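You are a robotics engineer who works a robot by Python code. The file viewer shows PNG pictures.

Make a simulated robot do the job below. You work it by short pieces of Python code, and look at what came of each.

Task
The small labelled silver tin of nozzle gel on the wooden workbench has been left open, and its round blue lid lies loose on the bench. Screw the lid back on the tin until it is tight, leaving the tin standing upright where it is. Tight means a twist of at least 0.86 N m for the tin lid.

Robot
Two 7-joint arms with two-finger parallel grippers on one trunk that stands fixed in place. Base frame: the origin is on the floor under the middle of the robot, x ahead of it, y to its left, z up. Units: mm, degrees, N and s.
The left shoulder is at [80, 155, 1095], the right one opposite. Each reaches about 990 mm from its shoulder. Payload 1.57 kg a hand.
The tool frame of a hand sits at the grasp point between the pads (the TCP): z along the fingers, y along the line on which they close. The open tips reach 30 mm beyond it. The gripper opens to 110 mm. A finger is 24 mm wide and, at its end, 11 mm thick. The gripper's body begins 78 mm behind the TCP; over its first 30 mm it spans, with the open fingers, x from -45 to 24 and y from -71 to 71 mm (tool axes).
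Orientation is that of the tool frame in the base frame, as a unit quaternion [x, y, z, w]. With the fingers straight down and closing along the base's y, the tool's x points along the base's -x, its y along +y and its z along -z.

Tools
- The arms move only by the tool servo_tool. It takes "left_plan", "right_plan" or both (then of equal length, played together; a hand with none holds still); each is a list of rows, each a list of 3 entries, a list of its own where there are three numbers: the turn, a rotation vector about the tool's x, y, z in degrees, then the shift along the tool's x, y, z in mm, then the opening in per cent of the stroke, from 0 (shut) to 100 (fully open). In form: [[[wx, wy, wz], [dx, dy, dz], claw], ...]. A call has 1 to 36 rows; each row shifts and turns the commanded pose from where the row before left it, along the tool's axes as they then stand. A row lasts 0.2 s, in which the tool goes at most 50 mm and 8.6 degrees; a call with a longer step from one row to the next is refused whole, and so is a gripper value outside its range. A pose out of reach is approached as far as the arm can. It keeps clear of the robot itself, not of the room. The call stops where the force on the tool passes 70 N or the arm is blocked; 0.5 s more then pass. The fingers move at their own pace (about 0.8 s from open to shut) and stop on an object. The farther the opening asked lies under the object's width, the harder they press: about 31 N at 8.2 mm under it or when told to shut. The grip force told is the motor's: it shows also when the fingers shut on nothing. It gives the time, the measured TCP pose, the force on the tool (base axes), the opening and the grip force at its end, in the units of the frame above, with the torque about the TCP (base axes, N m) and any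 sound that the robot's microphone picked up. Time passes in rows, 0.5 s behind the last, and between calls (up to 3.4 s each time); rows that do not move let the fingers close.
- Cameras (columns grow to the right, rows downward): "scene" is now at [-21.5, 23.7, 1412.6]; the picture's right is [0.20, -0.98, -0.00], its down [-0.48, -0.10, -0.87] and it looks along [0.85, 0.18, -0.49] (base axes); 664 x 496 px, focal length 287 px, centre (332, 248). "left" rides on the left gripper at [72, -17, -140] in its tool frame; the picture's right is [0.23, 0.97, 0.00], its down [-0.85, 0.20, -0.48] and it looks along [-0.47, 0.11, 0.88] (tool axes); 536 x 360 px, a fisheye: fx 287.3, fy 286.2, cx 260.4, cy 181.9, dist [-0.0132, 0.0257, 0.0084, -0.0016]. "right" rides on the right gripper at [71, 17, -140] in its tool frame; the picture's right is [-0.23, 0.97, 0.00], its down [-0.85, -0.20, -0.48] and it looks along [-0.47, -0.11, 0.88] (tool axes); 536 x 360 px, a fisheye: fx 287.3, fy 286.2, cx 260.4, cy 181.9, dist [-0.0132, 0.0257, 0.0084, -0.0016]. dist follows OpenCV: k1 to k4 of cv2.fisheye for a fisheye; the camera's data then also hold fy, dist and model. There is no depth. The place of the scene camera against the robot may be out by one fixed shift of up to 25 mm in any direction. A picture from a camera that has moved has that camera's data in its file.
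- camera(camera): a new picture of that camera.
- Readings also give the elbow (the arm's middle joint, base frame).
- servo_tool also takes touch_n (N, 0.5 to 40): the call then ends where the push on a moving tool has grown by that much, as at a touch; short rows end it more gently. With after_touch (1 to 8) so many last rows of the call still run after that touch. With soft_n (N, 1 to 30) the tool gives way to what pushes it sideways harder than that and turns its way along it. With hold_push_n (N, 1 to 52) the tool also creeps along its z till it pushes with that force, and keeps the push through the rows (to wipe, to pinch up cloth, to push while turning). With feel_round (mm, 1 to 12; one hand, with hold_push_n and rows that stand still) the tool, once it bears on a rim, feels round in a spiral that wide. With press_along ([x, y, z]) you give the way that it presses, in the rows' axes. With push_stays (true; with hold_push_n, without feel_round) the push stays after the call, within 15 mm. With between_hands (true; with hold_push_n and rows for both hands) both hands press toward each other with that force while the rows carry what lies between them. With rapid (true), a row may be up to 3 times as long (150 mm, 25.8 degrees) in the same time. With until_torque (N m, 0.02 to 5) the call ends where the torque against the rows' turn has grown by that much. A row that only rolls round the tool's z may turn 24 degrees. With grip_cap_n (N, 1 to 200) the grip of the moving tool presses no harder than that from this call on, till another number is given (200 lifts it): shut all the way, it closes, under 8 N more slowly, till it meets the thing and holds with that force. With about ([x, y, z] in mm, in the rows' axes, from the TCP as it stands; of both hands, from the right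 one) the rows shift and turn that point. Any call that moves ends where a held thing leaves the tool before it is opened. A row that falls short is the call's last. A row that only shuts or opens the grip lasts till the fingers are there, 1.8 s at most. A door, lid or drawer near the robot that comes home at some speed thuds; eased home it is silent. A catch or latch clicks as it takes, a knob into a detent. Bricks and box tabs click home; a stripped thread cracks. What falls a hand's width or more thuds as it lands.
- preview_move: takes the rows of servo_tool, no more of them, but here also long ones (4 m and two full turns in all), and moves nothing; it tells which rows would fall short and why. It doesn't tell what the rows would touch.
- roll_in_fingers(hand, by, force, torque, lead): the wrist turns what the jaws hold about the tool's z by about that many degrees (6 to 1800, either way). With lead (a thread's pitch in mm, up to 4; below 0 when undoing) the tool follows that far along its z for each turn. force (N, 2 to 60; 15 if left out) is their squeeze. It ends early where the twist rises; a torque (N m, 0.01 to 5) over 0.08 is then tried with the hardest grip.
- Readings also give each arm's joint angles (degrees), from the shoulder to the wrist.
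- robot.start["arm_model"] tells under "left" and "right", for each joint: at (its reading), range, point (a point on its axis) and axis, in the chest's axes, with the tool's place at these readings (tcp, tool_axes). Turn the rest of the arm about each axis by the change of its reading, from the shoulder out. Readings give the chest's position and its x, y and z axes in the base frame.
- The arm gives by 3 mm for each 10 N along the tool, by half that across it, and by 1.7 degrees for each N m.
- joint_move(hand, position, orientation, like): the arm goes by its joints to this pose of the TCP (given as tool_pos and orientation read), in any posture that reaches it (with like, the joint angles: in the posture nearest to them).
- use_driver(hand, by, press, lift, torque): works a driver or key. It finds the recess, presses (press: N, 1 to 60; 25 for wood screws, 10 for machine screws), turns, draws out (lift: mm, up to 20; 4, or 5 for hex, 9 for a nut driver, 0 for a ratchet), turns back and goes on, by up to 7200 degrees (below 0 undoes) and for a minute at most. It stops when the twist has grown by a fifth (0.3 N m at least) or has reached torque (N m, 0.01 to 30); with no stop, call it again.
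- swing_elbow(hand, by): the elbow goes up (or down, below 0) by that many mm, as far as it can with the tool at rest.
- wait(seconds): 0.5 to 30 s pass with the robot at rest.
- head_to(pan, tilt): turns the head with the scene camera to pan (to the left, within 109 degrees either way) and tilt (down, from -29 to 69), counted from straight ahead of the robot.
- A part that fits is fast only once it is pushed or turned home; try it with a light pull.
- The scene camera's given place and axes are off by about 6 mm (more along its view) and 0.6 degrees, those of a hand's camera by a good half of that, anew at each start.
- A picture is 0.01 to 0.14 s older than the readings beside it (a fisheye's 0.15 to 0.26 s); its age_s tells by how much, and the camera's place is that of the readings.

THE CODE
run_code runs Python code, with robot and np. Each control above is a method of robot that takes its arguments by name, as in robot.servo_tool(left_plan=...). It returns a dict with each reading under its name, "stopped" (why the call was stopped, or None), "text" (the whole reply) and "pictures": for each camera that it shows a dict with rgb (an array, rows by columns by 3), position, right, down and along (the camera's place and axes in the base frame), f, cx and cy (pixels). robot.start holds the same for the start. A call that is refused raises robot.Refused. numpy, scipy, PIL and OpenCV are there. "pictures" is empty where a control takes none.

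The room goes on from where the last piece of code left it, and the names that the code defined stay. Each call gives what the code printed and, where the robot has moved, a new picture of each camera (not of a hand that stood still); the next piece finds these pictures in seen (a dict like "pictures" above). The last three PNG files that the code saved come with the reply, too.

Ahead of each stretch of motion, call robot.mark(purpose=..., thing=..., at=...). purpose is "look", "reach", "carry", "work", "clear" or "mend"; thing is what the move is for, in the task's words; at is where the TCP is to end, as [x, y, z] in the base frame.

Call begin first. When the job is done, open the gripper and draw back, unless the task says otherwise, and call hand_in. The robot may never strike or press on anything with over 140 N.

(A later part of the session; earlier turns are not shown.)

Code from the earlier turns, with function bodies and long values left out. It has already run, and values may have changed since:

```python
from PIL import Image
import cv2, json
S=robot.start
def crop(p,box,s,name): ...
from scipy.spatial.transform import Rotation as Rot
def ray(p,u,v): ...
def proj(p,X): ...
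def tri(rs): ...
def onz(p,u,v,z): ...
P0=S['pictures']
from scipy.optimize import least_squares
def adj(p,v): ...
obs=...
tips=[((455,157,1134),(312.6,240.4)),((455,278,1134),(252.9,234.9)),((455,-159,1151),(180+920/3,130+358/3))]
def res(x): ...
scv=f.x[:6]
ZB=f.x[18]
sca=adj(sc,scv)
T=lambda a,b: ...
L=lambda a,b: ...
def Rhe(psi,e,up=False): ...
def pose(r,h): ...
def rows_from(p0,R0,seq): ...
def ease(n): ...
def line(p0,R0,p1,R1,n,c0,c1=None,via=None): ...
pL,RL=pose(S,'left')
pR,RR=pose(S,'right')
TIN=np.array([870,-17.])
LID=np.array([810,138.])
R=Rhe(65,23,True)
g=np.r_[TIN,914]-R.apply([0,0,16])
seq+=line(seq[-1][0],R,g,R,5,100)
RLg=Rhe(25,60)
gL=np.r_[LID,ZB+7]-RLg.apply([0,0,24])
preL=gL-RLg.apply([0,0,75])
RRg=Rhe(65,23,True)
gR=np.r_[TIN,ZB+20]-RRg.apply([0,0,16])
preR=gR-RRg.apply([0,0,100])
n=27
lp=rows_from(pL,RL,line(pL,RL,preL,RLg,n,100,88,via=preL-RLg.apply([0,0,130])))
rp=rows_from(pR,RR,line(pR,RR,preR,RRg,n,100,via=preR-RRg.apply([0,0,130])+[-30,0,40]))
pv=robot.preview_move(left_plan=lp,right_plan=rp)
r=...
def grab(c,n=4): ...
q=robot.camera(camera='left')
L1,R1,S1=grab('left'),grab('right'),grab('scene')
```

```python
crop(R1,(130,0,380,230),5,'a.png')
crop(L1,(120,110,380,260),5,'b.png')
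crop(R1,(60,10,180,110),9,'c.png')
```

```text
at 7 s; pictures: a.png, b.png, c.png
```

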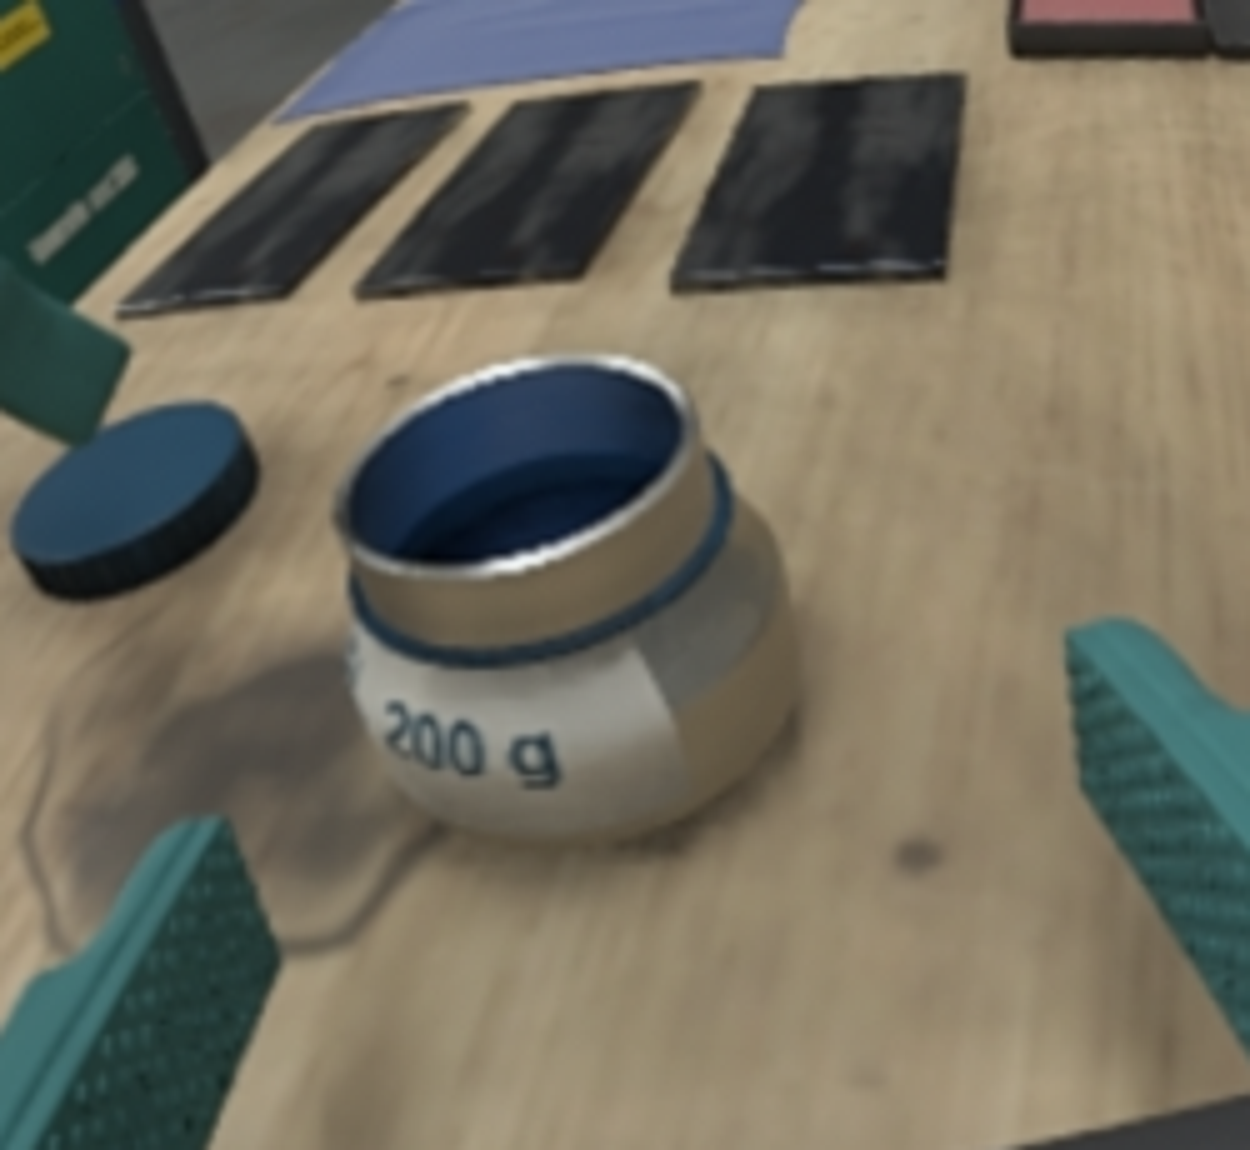

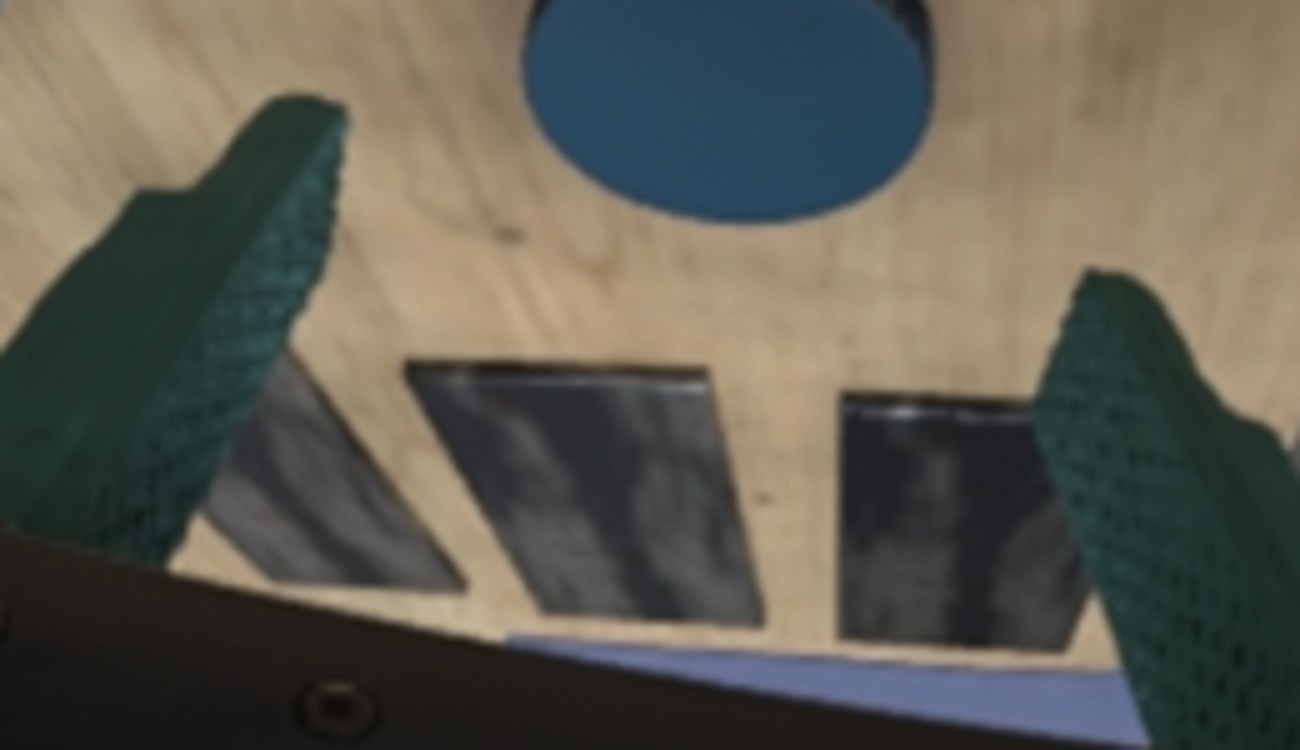

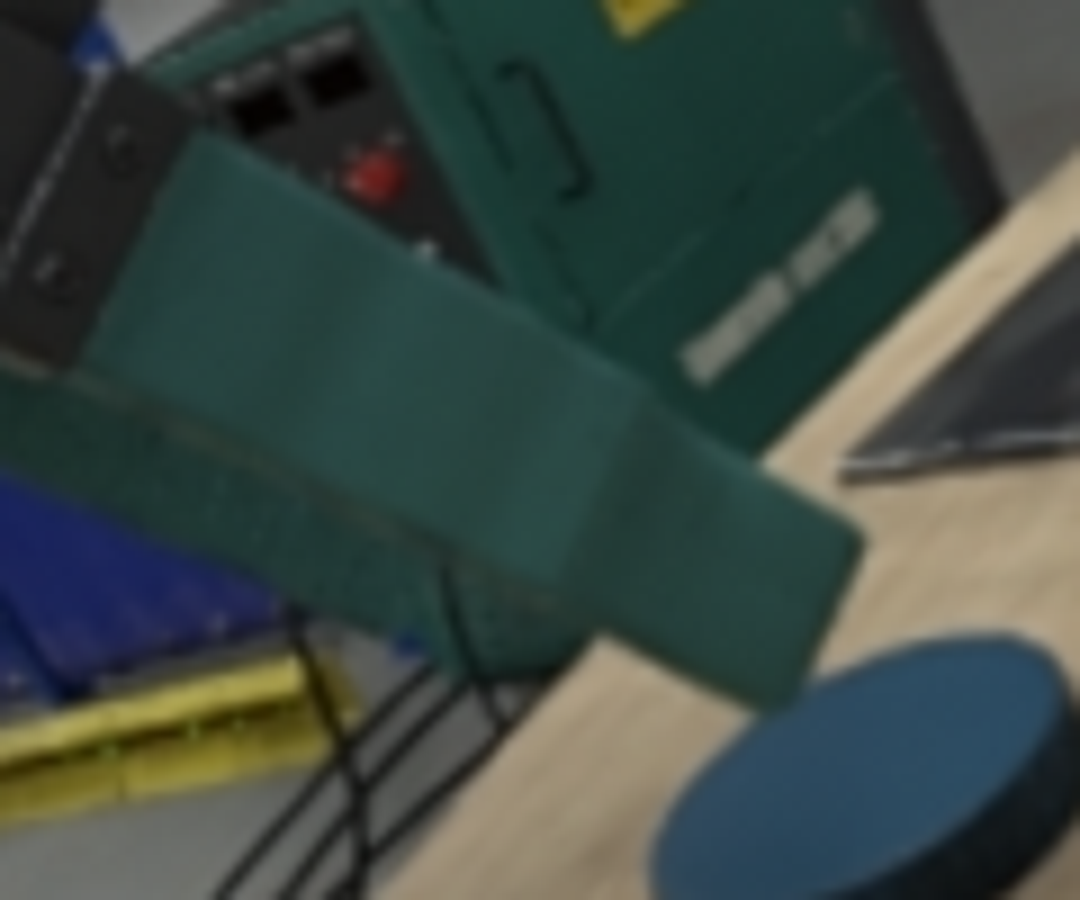

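```python
def camM(p): return np.c_[p['right'],p['down'],p['along']]
MOUNT={}
for h in ('left','right'):
    p,R=pose(S,h); MOUNT[h]=(R.inv().apply(P0[h]['position']-p),R.inv()*Rot.from_matrix(camM(P0[h])))
def tool_of(pic,h):
    R=Rot.from_matrix(camM(pic))*MOUNT[h][1].inv(); return pic['position']-R.apply(MOUNT[h][0]),R
def adjc(p,v):
    M=camM(p); return adj(p,np.r_[M@v[:3],M@v[3:6]])
def he(R):
    z=R.apply([0,0,1]); y=R.apply([0,1,0]); return np.degrees([np.arctan2(z[1],z[0]),-np.arcsin(z[2]),np.arcsin(y[2])]).round(2)
tL1,tR1=tool_of(L1,'left'),tool_of(R1,'right'); print(tL1[0],he(tL1[1]),tR1[0],he(tR1[1]))
C=lambda x0,y0,s:(lambda a,b:(x0+a/s-.5,y0+b/s-.5))
ra=C(120,55,6); lb=C(10,30,7); lc=C(210,75,8); ra2=C(130,0,5); lb2=C(120,110,5); rc=C(60,10,9)
VIEW={'S0':('scene',P0['scene']),'L0':('left',P0['left']),'R0':('right',P0['right']),'L1':('left',L1),'R1':('right',R1)}
bench=[{{'scene':'S0','left':'L0','right':'R0'}[k]:v for k,v in o.items()} for o in obs[:7]]
bench[5]['R1']=ra2(117,320); bench[6]['R1']=ra2(288,300); bench[6]['L1']=lb2(840,390)
bench+=[{'R1':ra2(918,855),'L1':lb(138,238),'S0':T(900,632)},{'R1':ra2(398,381),'L1':lb2(510,235)},
 {'R1':ra2(356,301),'L1':lb2(708,367)},{'R1':ra2(584,279),'L1':lb2(405,358)}]
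free=[{'R1':ra(520,560),'L1':lb(462,188)}]
known=[('R1',tR1[0]+tR1[1].apply([12,-55,30]),ra2(224,815)),('R1',tR1[0]+tR1[1].apply([-12,-55,30]),ra2(283,955)),
 ('R1',tR1[0]+tR1[1].apply([12,55,30]),ra2(1063,632)),('R1',tR1[0]+tR1[1].apply([-12,55,30]),ra2(1080,790)),
 ('L1',tL1[0]+tL1[1].apply([12,-48.5,30]),lb2(350,107)),('L1',tL1[0]+tL1[1].apply([-12,-48.5,30]),lb2(328,265)),
 ('L1',tL1[0]+tL1[1].apply([12,48.5,30]),lb2(1086,266)),('L1',tL1[0]+tL1[1].apply([-12,48.5,30]),lb2(1031,412)),
 ('R1',tL1[0]+tL1[1].apply([-12,-50,30]),rc(868,530))]
for v,X,uv in known: print(v,(proj(VIEW[v][1],X)[0]-uv).round(1))
circ={'rim_in':{'R1':[ra(*a) for a in [(478,290),(500,238),(560,175),(640,128),(740,106),(820,117),(868,152),(878,190),(850,242),(780,297),(700,331),(610,346),(520,335)]],
 'L1':[lb(*a) for a in [(138,545),(160,497),(220,477),(300,493),(400,549),(480,620),(540,698),(557,755),(535,800),(470,818),(380,798),(280,740),(200,668),(155,605)]]},
 'lid_top':{'L1':[lc(*a) for a in [(117,385),(150,300),(250,226),(400,194),(550,215),(680,280),(750,360),(768,440),(735,530),(630,608),(480,638),(330,615),(200,545),(135,460)]],
 'R1':[ra(*a) for a in [(73,305),(100,250),(200,180),(290,151),(340,168),(350,200),(300,270),(220,322),(130,349),(90,338)]]},
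 'lid_bot':{'L1':[lc(*a) for a in [(200,175),(300,118),(420,98),(550,118),(680,182),(740,250)]],'R1':[ra(*a) for a in [(120,385),(170,392),(250,362),(330,300),(368,250)]]},
 'ring':{'R1':[ra(*a) for a in [(500,425),(560,462),(640,473),(740,457),(840,412),(910,350),(938,290)]],'L1':[lb(*a) for a in [(190,380),(240,342),(310,333),(400,355),(500,415),(590,505),(645,595),(655,670)]]}}
def cdist(p,uv,c,rad,nrm=None):
    t=np.linspace(0,2*np.pi,361); pts=rad*np.c_[np.cos(t),np.sin(t),0*t]
    if nrm is not None: pts=nrm.apply(pts)
    Q=proj(p,c+pts); a,b=Q[:-1],Q[1:]; d=b-a; out=[]
    for u in uv:
        i=np.argmin((((a+b)/2-u)**2).sum(1)); w=np.array(u)-a[i]; out.append((d[i,0]*w[1]-d[i,1]*w[0])/np.linalg.norm(d[i]))
    return np.array(out)
def cams(x): 
    return {k:(adj(p,x[0:6]) if c=='scene' else adjc(p,x[6:12] if c=='left' else x[12:18])) for k,(c,p) in VIEW.items()}
def res2(x):
    cm=cams(x)
    r=list(x[0:3]/14)+list(x[3:6]/.4)+list(x[6:9]/2.2)+list(x[9:12]/.3)+list(x[12:15]/2.2)+list(x[15:18]/.3)
    zb=x[18]; tx,ty,tz,tr,lx,ly,lz,lr,gz,gr=x[19:29]
    G={'rim_in':((tx,ty,tz),tr),'lid_top':((lx,ly,lz),lr),'lid_bot':((lx,ly,zb),lr+.3),'ring':((tx,ty,gz),gr)}
    for n_,o in circ.items():
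        for v,uv in o.items(): r+=list(cdist(cm[v],uv,np.array(G[n_][0]),G[n_][1])/.7)
    for v,uv in free[0].items(): r+=list((proj(cm[v],x[29:32])[0]-uv)/.8)
    for i,o in enumerate(bench):
        X=np.r_[x[32+2*i:34+2*i],zb]
        for v,uv in o.items(): r+=list((proj(cm[v],X)[0]-uv)/.7)
    for v,X,uv in known: r+=list((proj(cm[v],X)[0]-uv)/1.0)
    for X,uv in tips: r+=list((proj(cm['S0'],np.array(X))[0]-uv)/1.5)
    return np.array(r)
x0=np.r_[scv,np.zeros(12),894,870,-17,949,30,810,138,906,35,935,35,830,-35,915,np.concatenate([onz(VIEW[list(o)[0]][1],*o[list(o)[0]],896)[:2] for o in bench])]
f2=least_squares(res2,x0,diff_step=None,x_scale=1.0); np.set_printoptions(suppress=True,precision=2)
sd=np.sqrt(np.diag(np.linalg.inv(f2.jac.T@f2.jac)))
print(f2.cost,len(f2.fun)); print(f2.x[:18].reshape(3,6)); print(f2.x[18:32]); print(sd[18:32]); print(f2.fun[-24:])
```

```text
[764.65094482 115.48728601 988.18378926] [25.14 60.    0.16] [ 826.04059182 -111.36343803  962.15877136] [64.88 23.07  0.09]
R1 [ 1.2 -7.5]
R1 [ 1.1 -5. ]
R1 [-1.7 -6.9]
R1 [-0.9 -4.6]
L1 [  1.8 -11.7]
L1 [ 1.5 -9.2]
L1 [  1.3 -11.1]
L1 [ 0.8 -9.3]
R1 [-2.3  0.8]
74.29323731841787 179
[[  2.23  -3.97 -16.84  -0.56  -0.14  -0.07]
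 [  2.07  -5.21   0.64   0.23  -0.31  -0.84]
 [ -0.38  -4.36   1.6   -0.5    0.12  -0.16]]
[902.09 854.22 -15.86 958.83  27.53 797.16 131.94 914.93  32.72 943.04
  33.29 814.47 -24.18 925.36]
[0.62 0.43 0.48 0.48 0.16 0.57 0.61 0.61 0.21 0.61 0.34 0.68 0.73 0.79]
[ 0.4  -3.82  0.47 -1.34 -0.52 -2.89 -0.09 -0.44  0.49 -3.62 -0.   -1.39
  0.56 -1.14 -0.51  0.23 -3.19  1.28 -1.52  0.28 -0.43 -0.14  0.2   1.  ]
at 7 s; pictures: none, as the robot has not moved
```

```python
r1=robot.wait(seconds=0.5); print(r1['text'])
for h,pic in (('left',L1),('right',R1)):
    p,R=pose(r1,h); pic2=robot.camera(camera=h)['pictures'][h]
    print(h,MOUNT[h][0],R.inv().apply(pic['position']-p),R.inv().apply(pic2['position']-p),he(R))
kn0=known
known=[]
f3=least_squares(res2,x0); sd=np.sqrt(np.diag(np.linalg.inv(f3.jac.T@f3.jac)))
print(f3.cost,len(f3.fun)); print(f3.x[:18].reshape(3,6)); print(f3.x[18:32]); print(sd[18:32])
cm=cams(f3.x)
for v,X,uv in kn0[:8]:
    h='left' if v[0]=='L' else 'right'; p,R=pose(r1,h); o,d=ray(cm[v],*uv); o=R.inv().apply(o-p); d=R.inv().apply(d)
    y=np.sign(R.inv().apply(X-p)[1])*r1[h+'_finger_gap']/2
    print(v,o+d*(y-o[1])/d[1],o+d*(30-o[2])/d[2])
```

```text
time_s: 7.1
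left_tool_pos: [766.0, 116.5, 989.4]
left_orientation: [-0.207, 0.943, 0.057, 0.254]
left_force: [0.0, 0.1, 0.3]
left_mean force: [0.14, 0.15, -0.17]
left_wrist_torque: [-0.02, 0.02, 0.04]
left_finger_gap: 97.1
left_grasp_force: 0.0
left_joint angles: [-20.9, 41.1, -15.9, 87.8, -30.0, 31.2, 56.6]
left_elbow: [350.6, 104.5, 1377.1]
right_tool_pos: [823.6, -113.3, 960.8]
right_orientation: [0.704, 0.449, 0.465, -0.296]
right_force: [-0.1, 0.2, 0.5]
right_mean force: [-0.41, -0.34, -0.14]
right_wrist_torque: [0.01, -0.01, -0.01]
right_finger_gap: 110.1
right_grasp_force: 0.2
right_joint angles: [16.7, 60.5, 4.8, 65.0, 65.5, 60.6, 59.5]
right_elbow: [426.9, -280.5, 1238.5]
chest position: [85.5, -0.5, 1094.3]
chest axes: [[1.0, 0.0, -0.0042], [0.0, 1.0, 0.0006], [0.0042, -0.0006, 1.0]]
head pan, tilt: [11.6, 29.3]
left [  69.56  -17.2  -140.92] [  71.14  -17.75 -140.9 ] [  71.12  -17.93 -140.66] [25.03 59.82  0.13]
right [  70.    16.6 -141.4] [  72.18   17.72 -139.48] [  71.9    18.06 -140.15] [65.01 23.14  0.05]
26.195915877688627 161
[[ -0.4   -3.59 -15.85  -0.29  -0.18  -0.13]
 [  1.47  -2.54  -0.53   0.16  -0.11  -0.18]
 [  2.6   -1.79   0.97   0.02   0.09   0.28]]
[900.9  857.49 -16.53 957.8   27.91 800.74 135.36 913.94  33.54 941.77
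  33.74 817.07 -24.47 923.86]
[1.54 1.37 1.24 1.28 0.23 1.32 2.   1.52 0.32 1.4  0.4  1.34 1.33 1.56]
R1 [  8.44 -55.05  38.57] [ 11.56 -51.38  30.  ]
R1 [-15.38 -55.05  39.75] [-10.55 -50.9   30.  ]
R1 [17.92 55.05 11.39] [11.08 59.36 30.  ]
R1 [-2.35 55.05 12.47] [-11.11  59.08  30.  ]
L1 [  9.17 -48.55  30.87] [  9.49 -48.39  30.  ]
L1 [-13.51 -48.55  30.49] [-13.26 -48.46  30.  ]
L1 [11.24 48.55 26.67] [ 9.98 49.86 30.  ]
L1 [-11.28  48.55  26.27] [-13.19  50.02  30.  ]
at 7 s; pictures: scene
```

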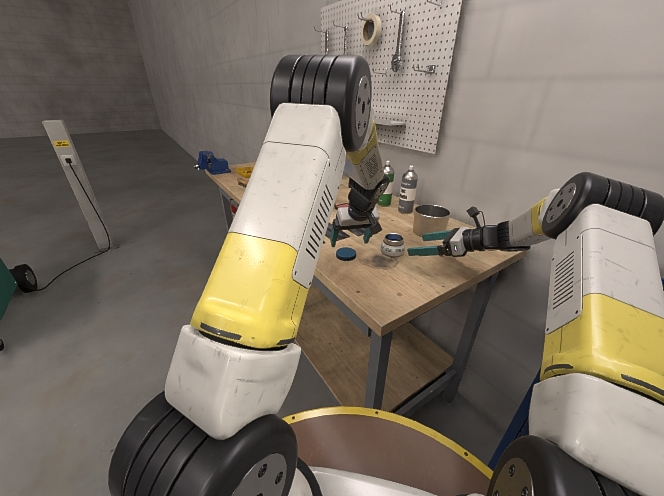

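```python
MOUNT['left']=(np.array([71.6,-17.3,-140.3]),Rot.concatenate([MOUNT['left'][1],pose(r1,'left')[1].inv()*Rot.from_matrix(camM(L1))]).mean())
MOUNT['right']=(np.array([71.3,17.3,-140.3]),Rot.concatenate([MOUNT['right'][1],pose(r1,'right')[1].inv()*Rot.from_matrix(camM(R1))]).mean())
tL1,tR1=tool_of(L1,'left'),tool_of(R1,'right'); print(tL1[0],he(tL1[1]),tR1[0],he(tR1[1]))
w=11.3
known=[('R1',tR1[0]+tR1[1].apply([w,-55,30]),ra2(224,815)),('R1',tR1[0]+tR1[1].apply([-w,-55,30]),ra2(283,955)),
 ('R1',tR1[0]+tR1[1].apply([w,55,30]),ra2(1063,632)),('R1',tR1[0]+tR1[1].apply([-w,55,30]),ra2(1080,790)),
 ('L1',tL1[0]+tL1[1].apply([w,-48.5,30]),lb2(350,107)),('L1',tL1[0]+tL1[1].apply([-w,-48.5,30]),lb2(328,265)),
 ('L1',tL1[0]+tL1[1].apply([w,48.5,30]),lb2(1086,266)),('L1',tL1[0]+tL1[1].apply([-w,48.5,30]),lb2(1031,412))]
f2=least_squares(res2,f3.x); sd=np.sqrt(np.diag(np.linalg.inv(f2.jac.T@f2.jac)))
print(f2.cost,len(f2.fun)); print(f2.x[:18].reshape(3,6)); print(f2.x[18:32]); print(sd[18:32]); print(f2.fun[-22:])
cm=cams(f2.x); print(proj(cm['R1'],tL1[0]+tL1[1].apply([-12,-50,30]))-rc(868,530))
CAL={'scene':f2.x[:6],'left':f2.x[6:12],'right':f2.x[12:18]}
ZB=f2.x[18]; TIN=f2.x[19:21]; ZT=f2.x[21]; LID=f2.x[23:25]
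def circle(c,rad):
    t=np.linspace(0,2*np.pi,121); return np.array(c)+rad*np.c_[np.cos(t),np.sin(t),0*t]
def overlay(p,box,s,curves,name):
    im=Image.fromarray(p['rgb']).crop(box); a=np.array(im.resize((im.width*s,im.height*s),Image.BICUBIC))
    for i,cv in enumerate(curves):
        Q=(proj(p,cv)+.5-np.array(box[:2]))*s
        cv2.polylines(a,[Q.round().astype(np.int32)],False,[(255,0,0),(0,255,0),(255,255,0),(0,255,255),(255,0,255)][i%5],1)
    Image.fromarray(a).save(name)
cv=[circle(np.r_[TIN,ZT],31),circle(np.r_[TIN,ZB+28],39),circle(np.r_[TIN,ZB+18],40),circle(np.r_[TIN,ZB+8],39),circle(np.r_[TIN,ZB],35)]
overlay(cm['R1'],(180,55,310,180),7,cv,'a.png'); overlay(cm['L1'],(10,30,150,160),7,cv,'b.png')
```

```text
[766.1  116.16 989.95] [25.09 59.91  0.15] [ 824.6  -112.46  961.34] [64.95 23.11  0.07]
33.97635864001689 177
[[  0.64  -3.64 -16.36  -0.42  -0.19  -0.17]
 [  1.63  -3.71   0.1    0.16  -0.36  -0.29]
 [ -1.34  -2.1    2.05  -0.03   0.31   0.26]]
[902.54 854.41 -16.48 958.96  27.54 798.74 132.92 915.42  32.98 943.13
  33.28 814.59 -24.32 925.44]
[0.65 0.46 0.49 0.51 0.16 0.63 0.64 0.65 0.22 0.63 0.34 0.7  0.74 0.81]
[-0.05 -0.57 -0.46  0.23 -0.88 -0.91 -0.44 -0.36  0.25 -0.66  0.36 -0.56
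 -0.28  0.12 -0.33 -0.35 -1.37  0.5  -0.2   0.19  0.02  0.85]
[[-3.48 -0.25]]
at 7 s; pictures: a.png, b.png
```

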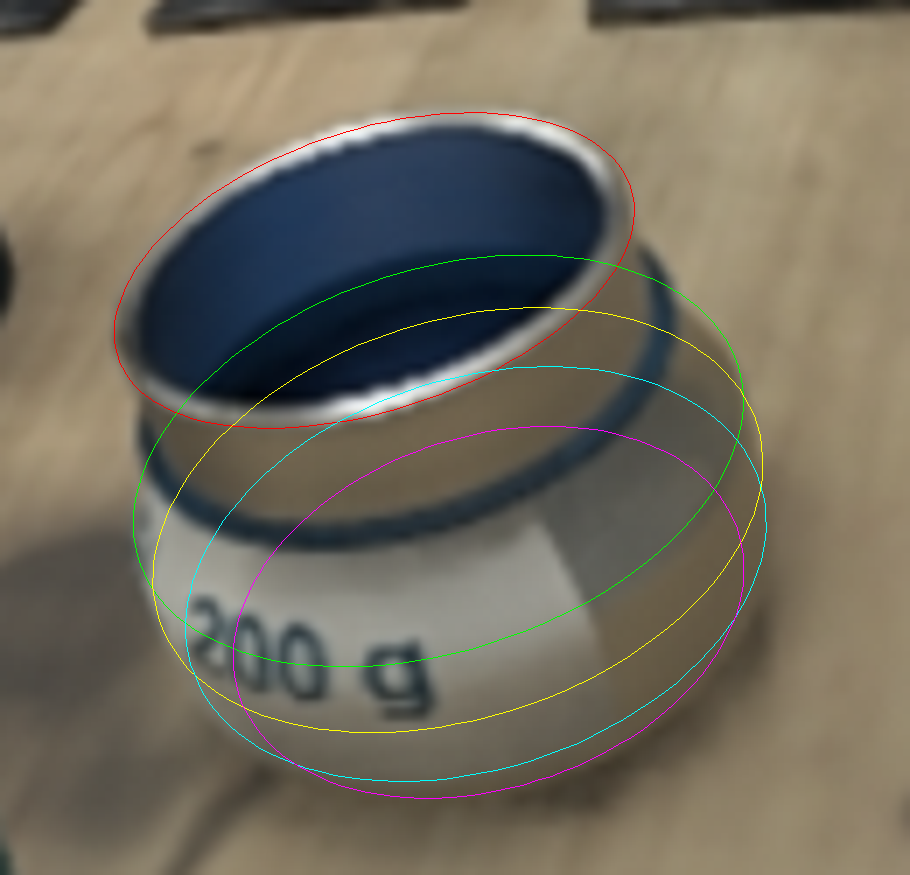

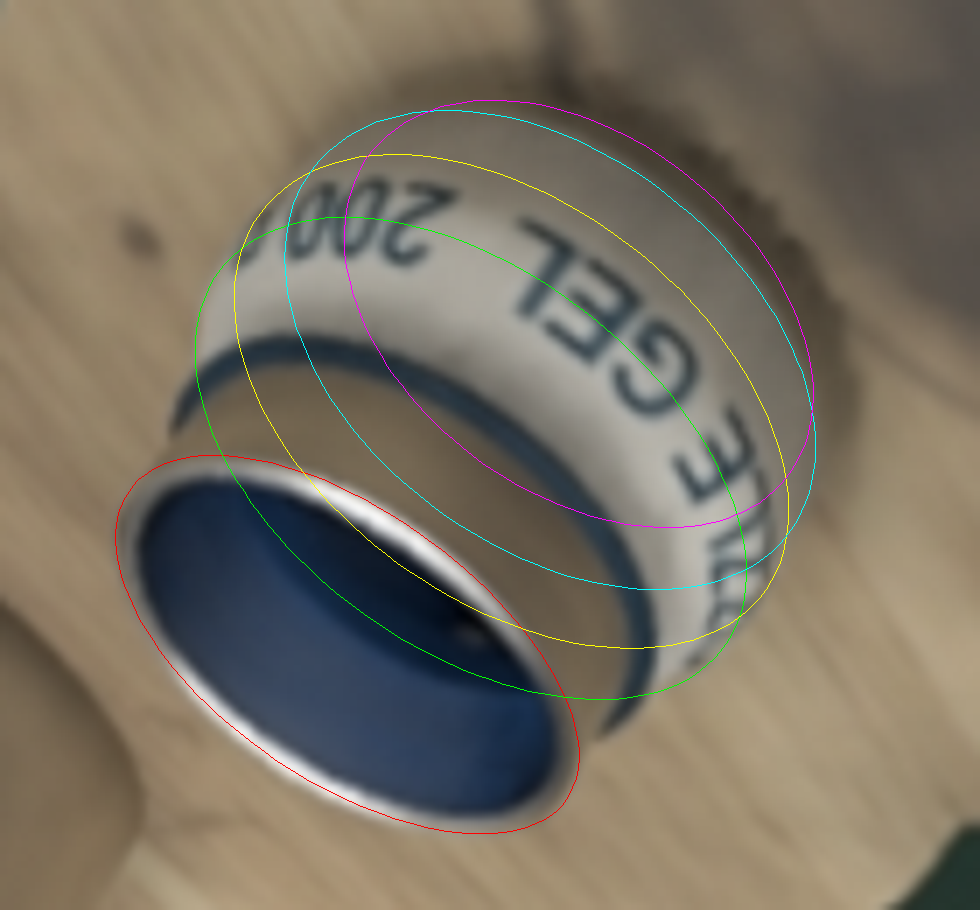

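```python
def hd(psi): return np.array([np.cos(np.radians(psi)),np.sin(np.radians(psi)),0])
def rest(h,n=6):
    ts=[tool_of(robot.camera(camera=h)['pictures'][h],h) for i in range(2)]
    return ts[-1]
gL=np.r_[LID,ZB+32+6]-7.0*hd(25)
gR=np.r_[TIN,ZB+22]-RRg.apply([0,0,14])
pL=(tL1[0]+pose(r1,'left')[0])/2; pR=(tR1[0]+pose(r1,'right')[0])/2
print(pL-preL,pR-preR,gL,gR)
n=10
lp=rows_from(pL,RLg,line(pL,RLg,gL,RLg,n,88,76))
rp=rows_from(pR,RRg,line(pR,RRg,gR,RRg,n,100,via=gR-RRg.apply([0,0,55])))
robot.mark(purpose='reach',thing='blue lid (left hand) and tin of nozzle gel (right hand)',at=gL.tolist())
r=robot.servo_tool(left_plan=lp,right_plan=rp); print(r['text'])
def G(c,n=3):
    p=grab(c,n); q=adj(p,CAL[c]) if c=='scene' else adjc(p,CAL[c]); q['raw']=p
    if c!='scene': q['tool']=tool_of(p,c)
    return q
L2,R2=G('left'),G('right'); print(L2['tool'][0],R2['tool'][0])
cv=[circle(np.r_[TIN,ZT],27.5),circle(np.r_[LID,ZB+12.9],33),circle(np.r_[LID,ZB],33.3),circle(np.r_[TIN,ZB+40.6],33.3)]
overlay(R2,(60,20,420,280),3,cv,'a.png'); overlay(L2,(0,20,400,280),3,cv,'b.png')
```

```text
[ 0.91 -0.75  2.94] [-0.77  0.89  1.75] [792.4  129.96 940.54] [848.96 -28.16 930.01]
time_s: 9.6
left_tool_pos: [792.5, 131.3, 940.1]
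left_orientation: [-0.209, 0.943, 0.056, 0.254]
left_force: [0.0, 0.3, 0.1]
left_wrist_torque: [0.01, 0.01, -0.01]
left_finger_gap: 82.7
left_grasp_force: 0.1
left_joint angles: [-17.7, 47.7, -15.7, 83.6, -29.4, 27.7, 55.9]
left_elbow: [384.2, 106.9, 1340.4]
right_tool_pos: [849.5, -28.3, 930.0]
right_orientation: [0.704, 0.449, 0.465, -0.296]
right_force: [0.2, -0.5, -0.9]
right_wrist_torque: [-0.02, -0.03, 0.03]
right_finger_gap: 110.1
right_grasp_force: 0.0
right_joint angles: [10.6, 66.2, 6.9, 60.9, 67.3, 53.8, 60.2]
right_elbow: [447.5, -240.7, 1204.4]
left joints allow a turn about the tool's z of: [250.0, -180.0]
right joints allow a turn about the tool's z of: [110.0, -290.0]
chest position: [85.7, -0.2, 1094.3]
chest axes: [[1.0, 0.0, -0.0044], [0.0, 1.0, 0.0004], [0.0044, -0.0004, 1.0]]
head pan, tilt: [11.6, 29.3]
[793.6  131.51 939.86] [849.88 -27.62 928.54]
at 10 s; pictures: scene, right, left, a.png, b.png
```

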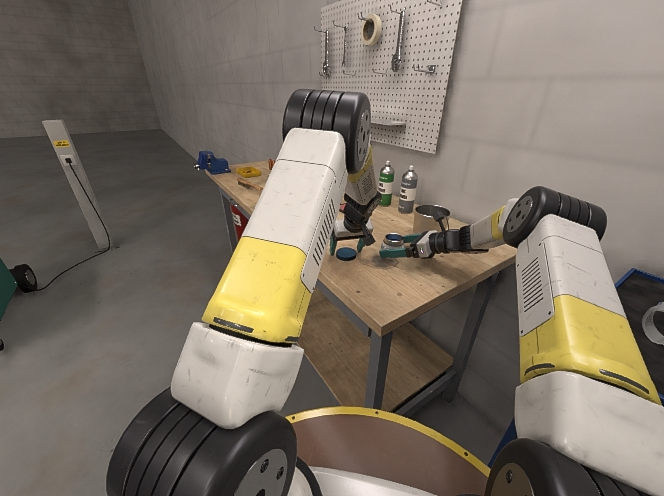

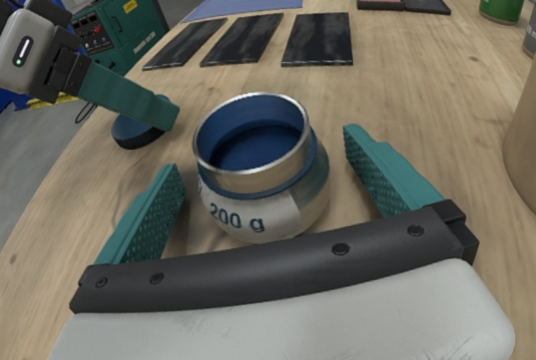

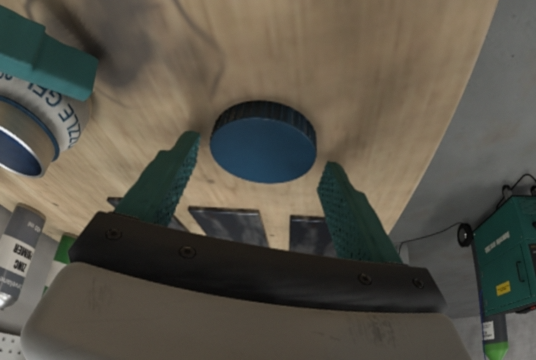

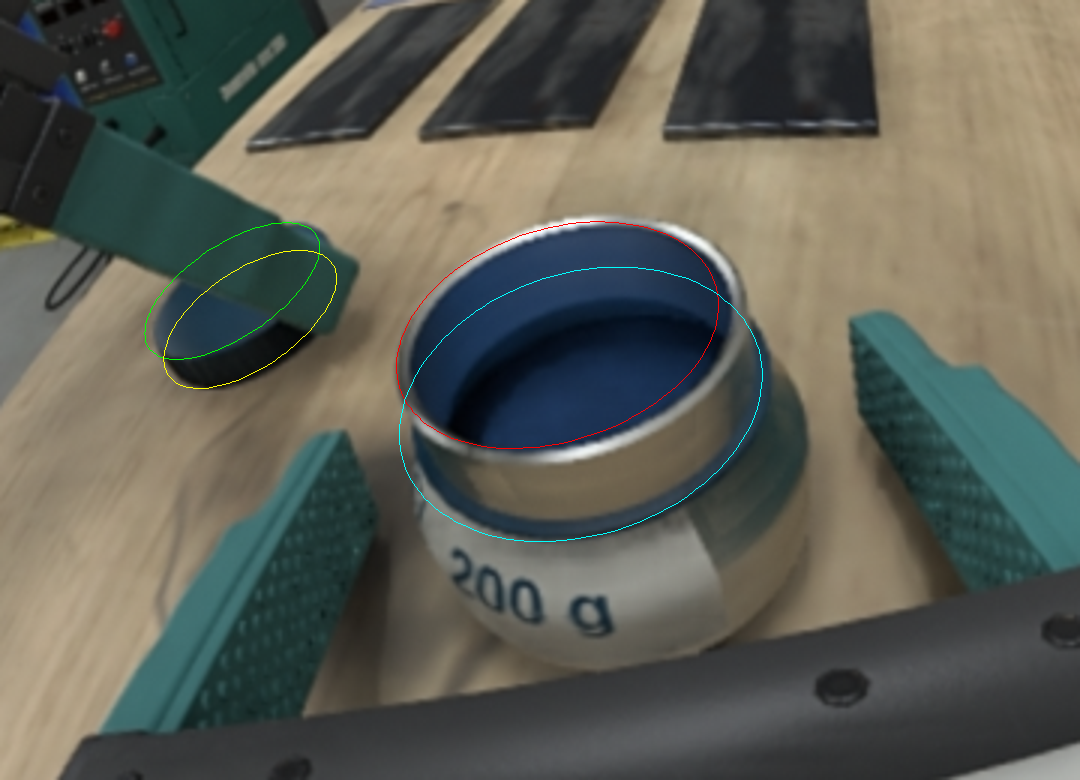

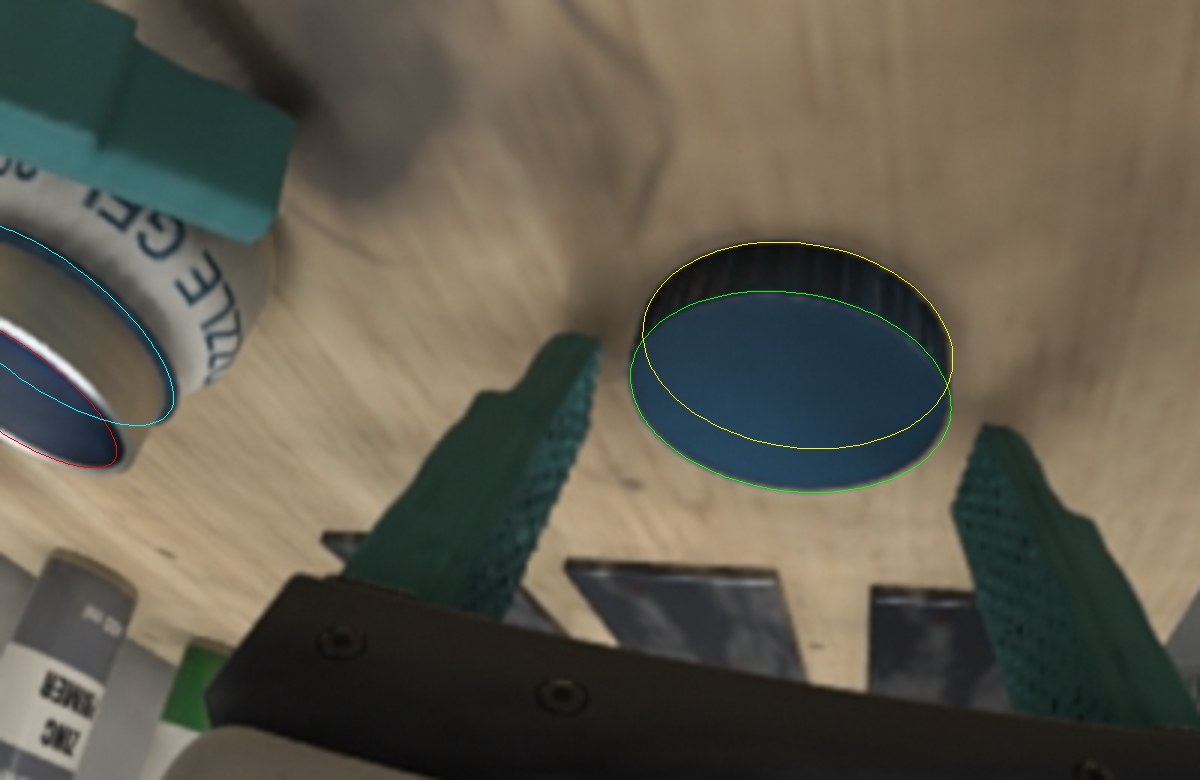

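```python
robot.mark(purpose='reach',thing='tin of nozzle gel',at=gR.tolist())
r=robot.servo_tool(right_plan=[[[0,0,0],[0,.8,0],88],[[0,0,0],[0,.7,0],76],[[0,0,0],[0,0,0],0],[[0,0,0],[0,0,0],0]])
def show(r):
    print('stopped:',r['stopped'])
    for l in r['text'].split('\n'):
        if not any(k in l for k in ('chest','head pan','elbow','joints allow')): print(l)
show(r)
robot.mark(purpose='reach',thing='blue lid',at=(gL-[0,0,5]).tolist())
d=lambda v:RLg.inv().apply(v).tolist()
lat=np.cross([0,0,1],hd(25))
lp=[[[0,0,0],d(np.array([0,0,-1.2])-.4*hd(25)-.4*lat),76]]*2+[[[0,0,0],d([0,0,-.8]),76]]*9+[[[0,0,0],d([0,0,1.8]),76]]
r=robot.servo_tool(left_plan=lp,touch_n=2.5,after_touch=1); show(r)
```

```text
stopped: None
time_s: 11.4
left_tool_pos: [792.5, 131.1, 940.1]
left_orientation: [-0.209, 0.943, 0.056, 0.254]
left_force: [-0.1, -0.7, 0.4]
left_mean force: [-0.03, 0.34, 0.1]
left_wrist_torque: [-0.01, -0.03, 0.03]
left_finger_gap: 82.7
left_grasp_force: 0.0
left_joint angles: [-17.7, 47.7, -15.7, 83.6, -29.4, 27.7, 55.9]
right_tool_pos: [848.4, -29.2, 929.3]
right_orientation: [0.703, 0.448, 0.465, -0.298]
right_force: [-0.5, -0.9, -0.4]
right_mean force: [-0.97, -0.91, 0.58]
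right_wrist_torque: [-0.04, -0.03, 0.02]
right_finger_gap: 78.4
right_grasp_force: 31.8
right_joint angles: [10.5, 66.5, 6.7, 60.1, 66.9, 54.2, 60.9]
stopped: None
time_s: 14.0
left_tool_pos: [791.5, 130.0, 931.9]
left_orientation: [-0.209, 0.943, 0.056, 0.254]
left_force: [0.5, -1.2, 1.0]
left_wrist_torque: [0.0, 0.01, 0.02]
left_finger_gap: 82.7
left_grasp_force: 0.2
left_joint angles: [-18.0, 48.5, -16.1, 83.8, -29.5, 27.0, 56.5]
right_tool_pos: [848.5, -29.1, 929.3]
right_orientation: [0.703, 0.448, 0.465, -0.298]
right_force: [-0.2, -0.4, -0.5]
right_wrist_torque: [-0.05, -0.07, 0.03]
right_finger_gap: 78.4
right_grasp_force: 31.1
right_joint angles: [10.5, 66.5, 6.7, 60.1, 66.9, 54.2, 60.9]
at 14 s; pictures: scene, right, left
```

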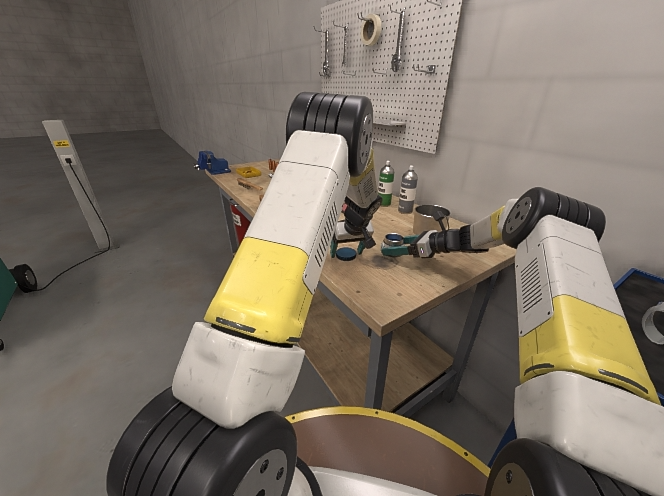

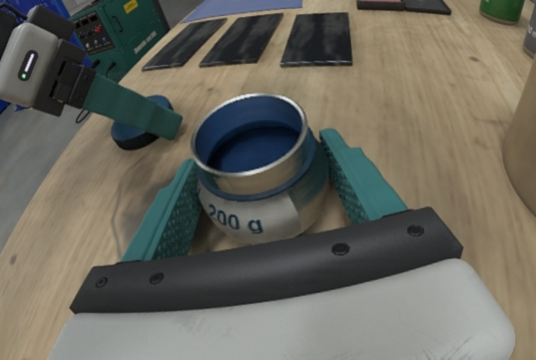

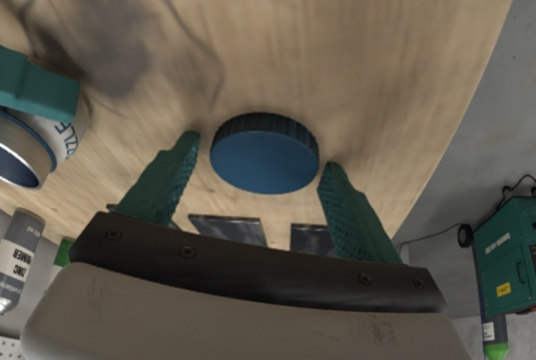

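```python
L3,R3=G('left'),G('right'); print(L3['tool'][0],R3['tool'][0])
crop(L3,(170,90,360,215),6,'a.png'); crop(R3,(90,70,210,170),9,'b.png'); crop(R3,(170,80,350,250),6,'c.png')
```

```text
[792.23 130.23 931.35] [851.59 -27.88 930.21]
at 14 s; pictures: a.png, b.png, c.png
```

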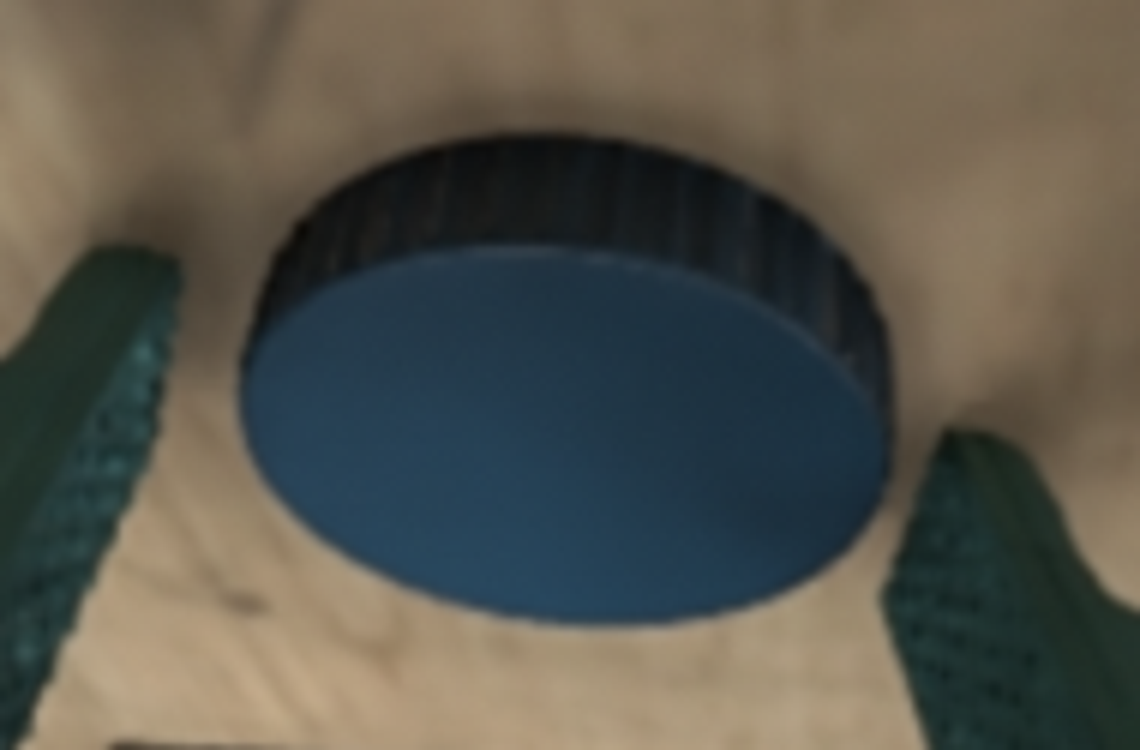

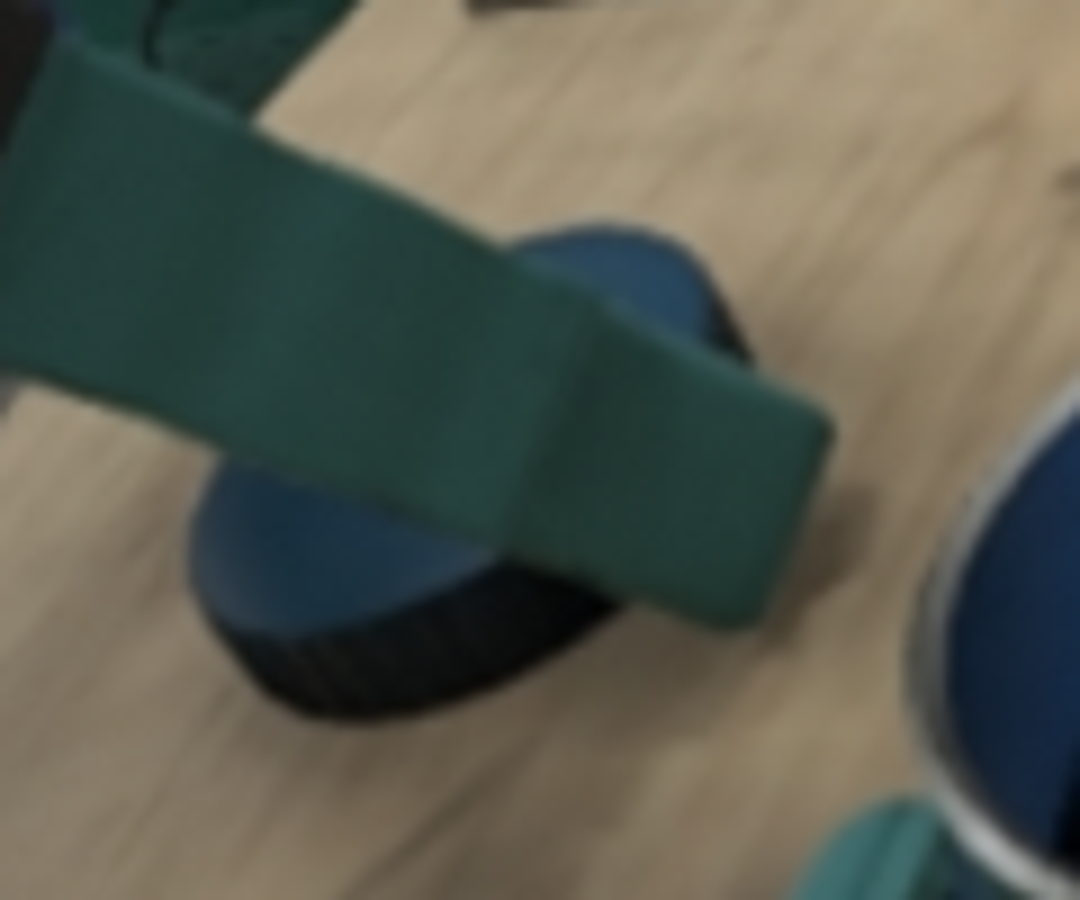

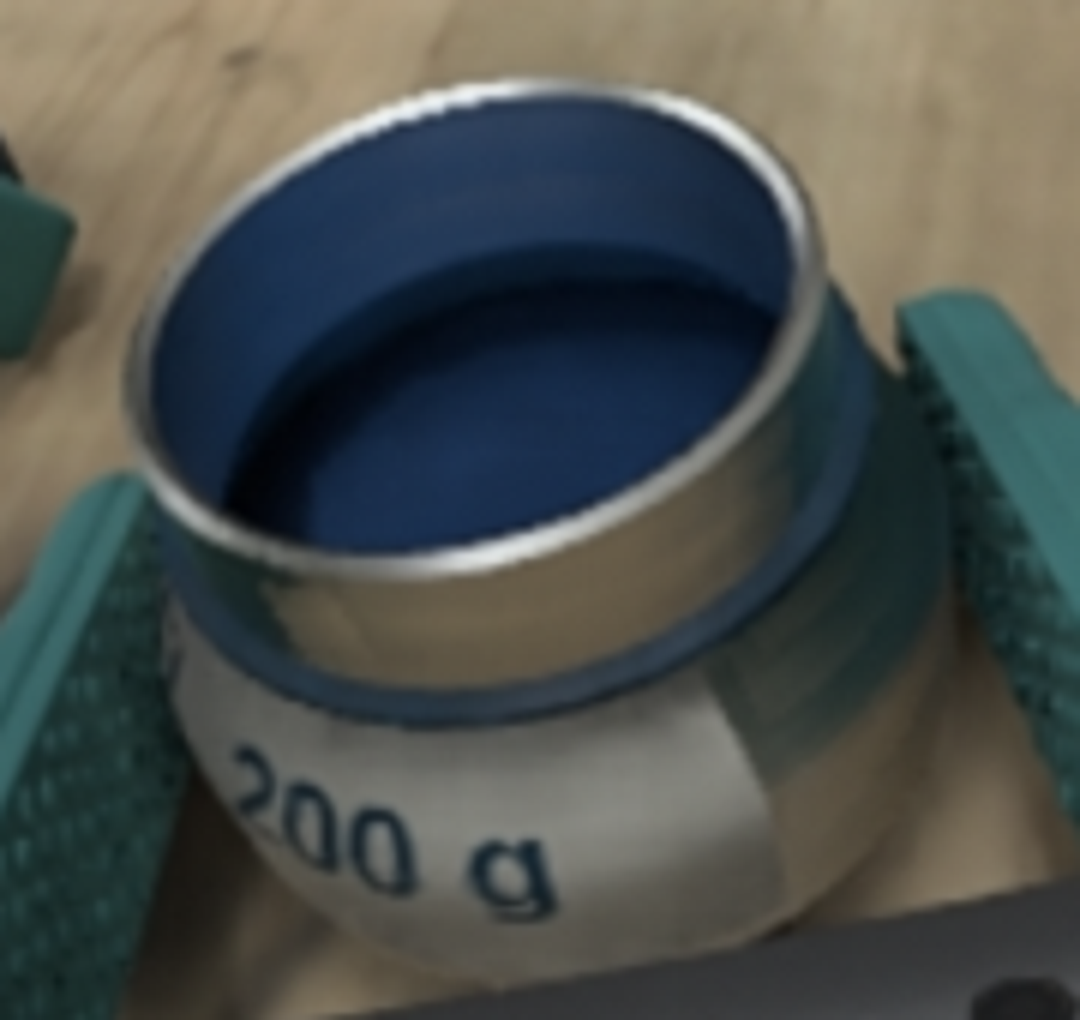

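```python
la=C(170,90,6); rb=C(90,70,9); rc3=C(170,80,6)
top3=[la(*a) for a in [(242,400),(270,332),(360,272),(520,244),(680,266),(800,330),(875,405),(890,465),(850,545),(750,606),(610,627),(460,606),(330,540),(262,470)]]
bot3=[la(*a) for a in [(310,212),(400,156),(540,131),(680,155),(790,212),(860,285)]]
top3r=[rb(*a) for a in [(188,550),(205,485),(230,622),(290,640),(400,607),(540,238),(610,226),(680,255)]]
bot3r=[rb(*a) for a in [(300,712),(360,721),(450,700),(540,660)]]
tp,tR=L3['tool']
for zb in (896,898,900,902):
    ff=least_squares(lambda x:np.r_[cdist(L3,top3,np.r_[x[:2],zb+x[2]],x[3]),cdist(L3,bot3,np.r_[x[:2],zb],x[3]+.2)],[799,133,13,33])
    fr=least_squares(lambda x:np.r_[cdist(R3,top3r,np.r_[x[:2],zb+x[2]],x[3]),cdist(R3,bot3r,np.r_[x[:2],zb],x[3]+.2)],[799,133,13,33])
    v=np.r_[ff.x[:2],zb]-tp; print(zb,ff.x,ff.cost,'ahead',v@hd(25),'lat',v@lat,v[2],'| right',fr.x)
for uv,y in ((la(183,262),-41.35),(la(942,428),41.35),(la(160,440),-41.35),(la(880,600),41.35)):
    o,dd=ray(L3,*uv); o=tR.inv().apply(o-tp); dd=tR.inv().apply(dd); print(o+dd*(y-o[1])/dd[1],o+dd*(30-o[2])/dd[2])
```

```text
896 [803.58 137.25  13.95  34.05] 1.7764429882883586 ahead 13.254312721975678 lat 1.5714483621996276 -35.35391002209974 | right [800.23 143.11  13.52  34.  ]
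898 [801.44 135.91  13.71  33.47] 1.7788145168340563 ahead 10.745101085011479 lat 1.2628388618940563 -33.35391002209974 | right [800.56 139.67  13.34  33.56]
900 [799.3  134.57  13.47  32.89] 1.7812830644187652 ahead 8.235889544757859 lat 0.9542293825269934 -31.35391002209974 | right [800.88 136.23  13.16  33.12]
902 [797.15 133.23  13.22  32.32] 1.78385458937372 ahead 5.726677936702163 lat 0.6456198966368197 -29.35391002209974 | right [801.21 132.79  12.99  32.68]
[ 11.59 -41.35  27.74] [ 10.73 -41.69  30.  ]
[11.13 41.35 29.68] [11.01 41.46 30.  ]
[-10.71 -41.35  30.77] [-10.32 -41.24  30.  ]
[-10.86  41.35  29.25] [-11.24  41.61  30.  ]
at 14 s; pictures: none, as the robot has not moved
```

```python
r=robot.servo_tool(left_plan=[[[0,0,0],d(1.3*hd(25)+.7*lat+[0,0,.4]),64],[[0,0,0],[0,0,0],0],[[0,0,0],[0,0,0],0]]); show(r); rgrip=r
L4=G('left'); print(L4['tool'][0]); crop(L4,(170,90,360,215),6,'a.png')
```

```text
stopped: None
time_s: 15.2
left_tool_pos: [794.3, 130.2, 933.8]
left_orientation: [-0.209, 0.943, 0.058, 0.252]
left_force: [1.0, 0.5, 0.4]
left_mean force: [0.29, -0.16, 0.01]
left_wrist_torque: [0.02, -0.01, 0.01]
left_finger_gap: 66.6
left_grasp_force: 31.2
left_joint angles: [-17.7, 48.5, -15.8, 83.2, -29.3, 27.7, 56.0]
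right_tool_pos: [848.5, -29.1, 929.3]
right_orientation: [0.704, 0.448, 0.464, -0.297]
right_force: [-0.6, -0.3, 0.0]
right_mean force: [-0.08, -0.48, -0.08]
right_wrist_torque: [-0.01, -0.05, -0.02]
right_finger_gap: 78.4
right_grasp_force: 30.8
right_joint angles: [10.5, 66.5, 6.7, 60.1, 67.0, 54.2, 60.9]
[794.44 131.09 931.48]
at 15 s; pictures: scene, left, a.png
```

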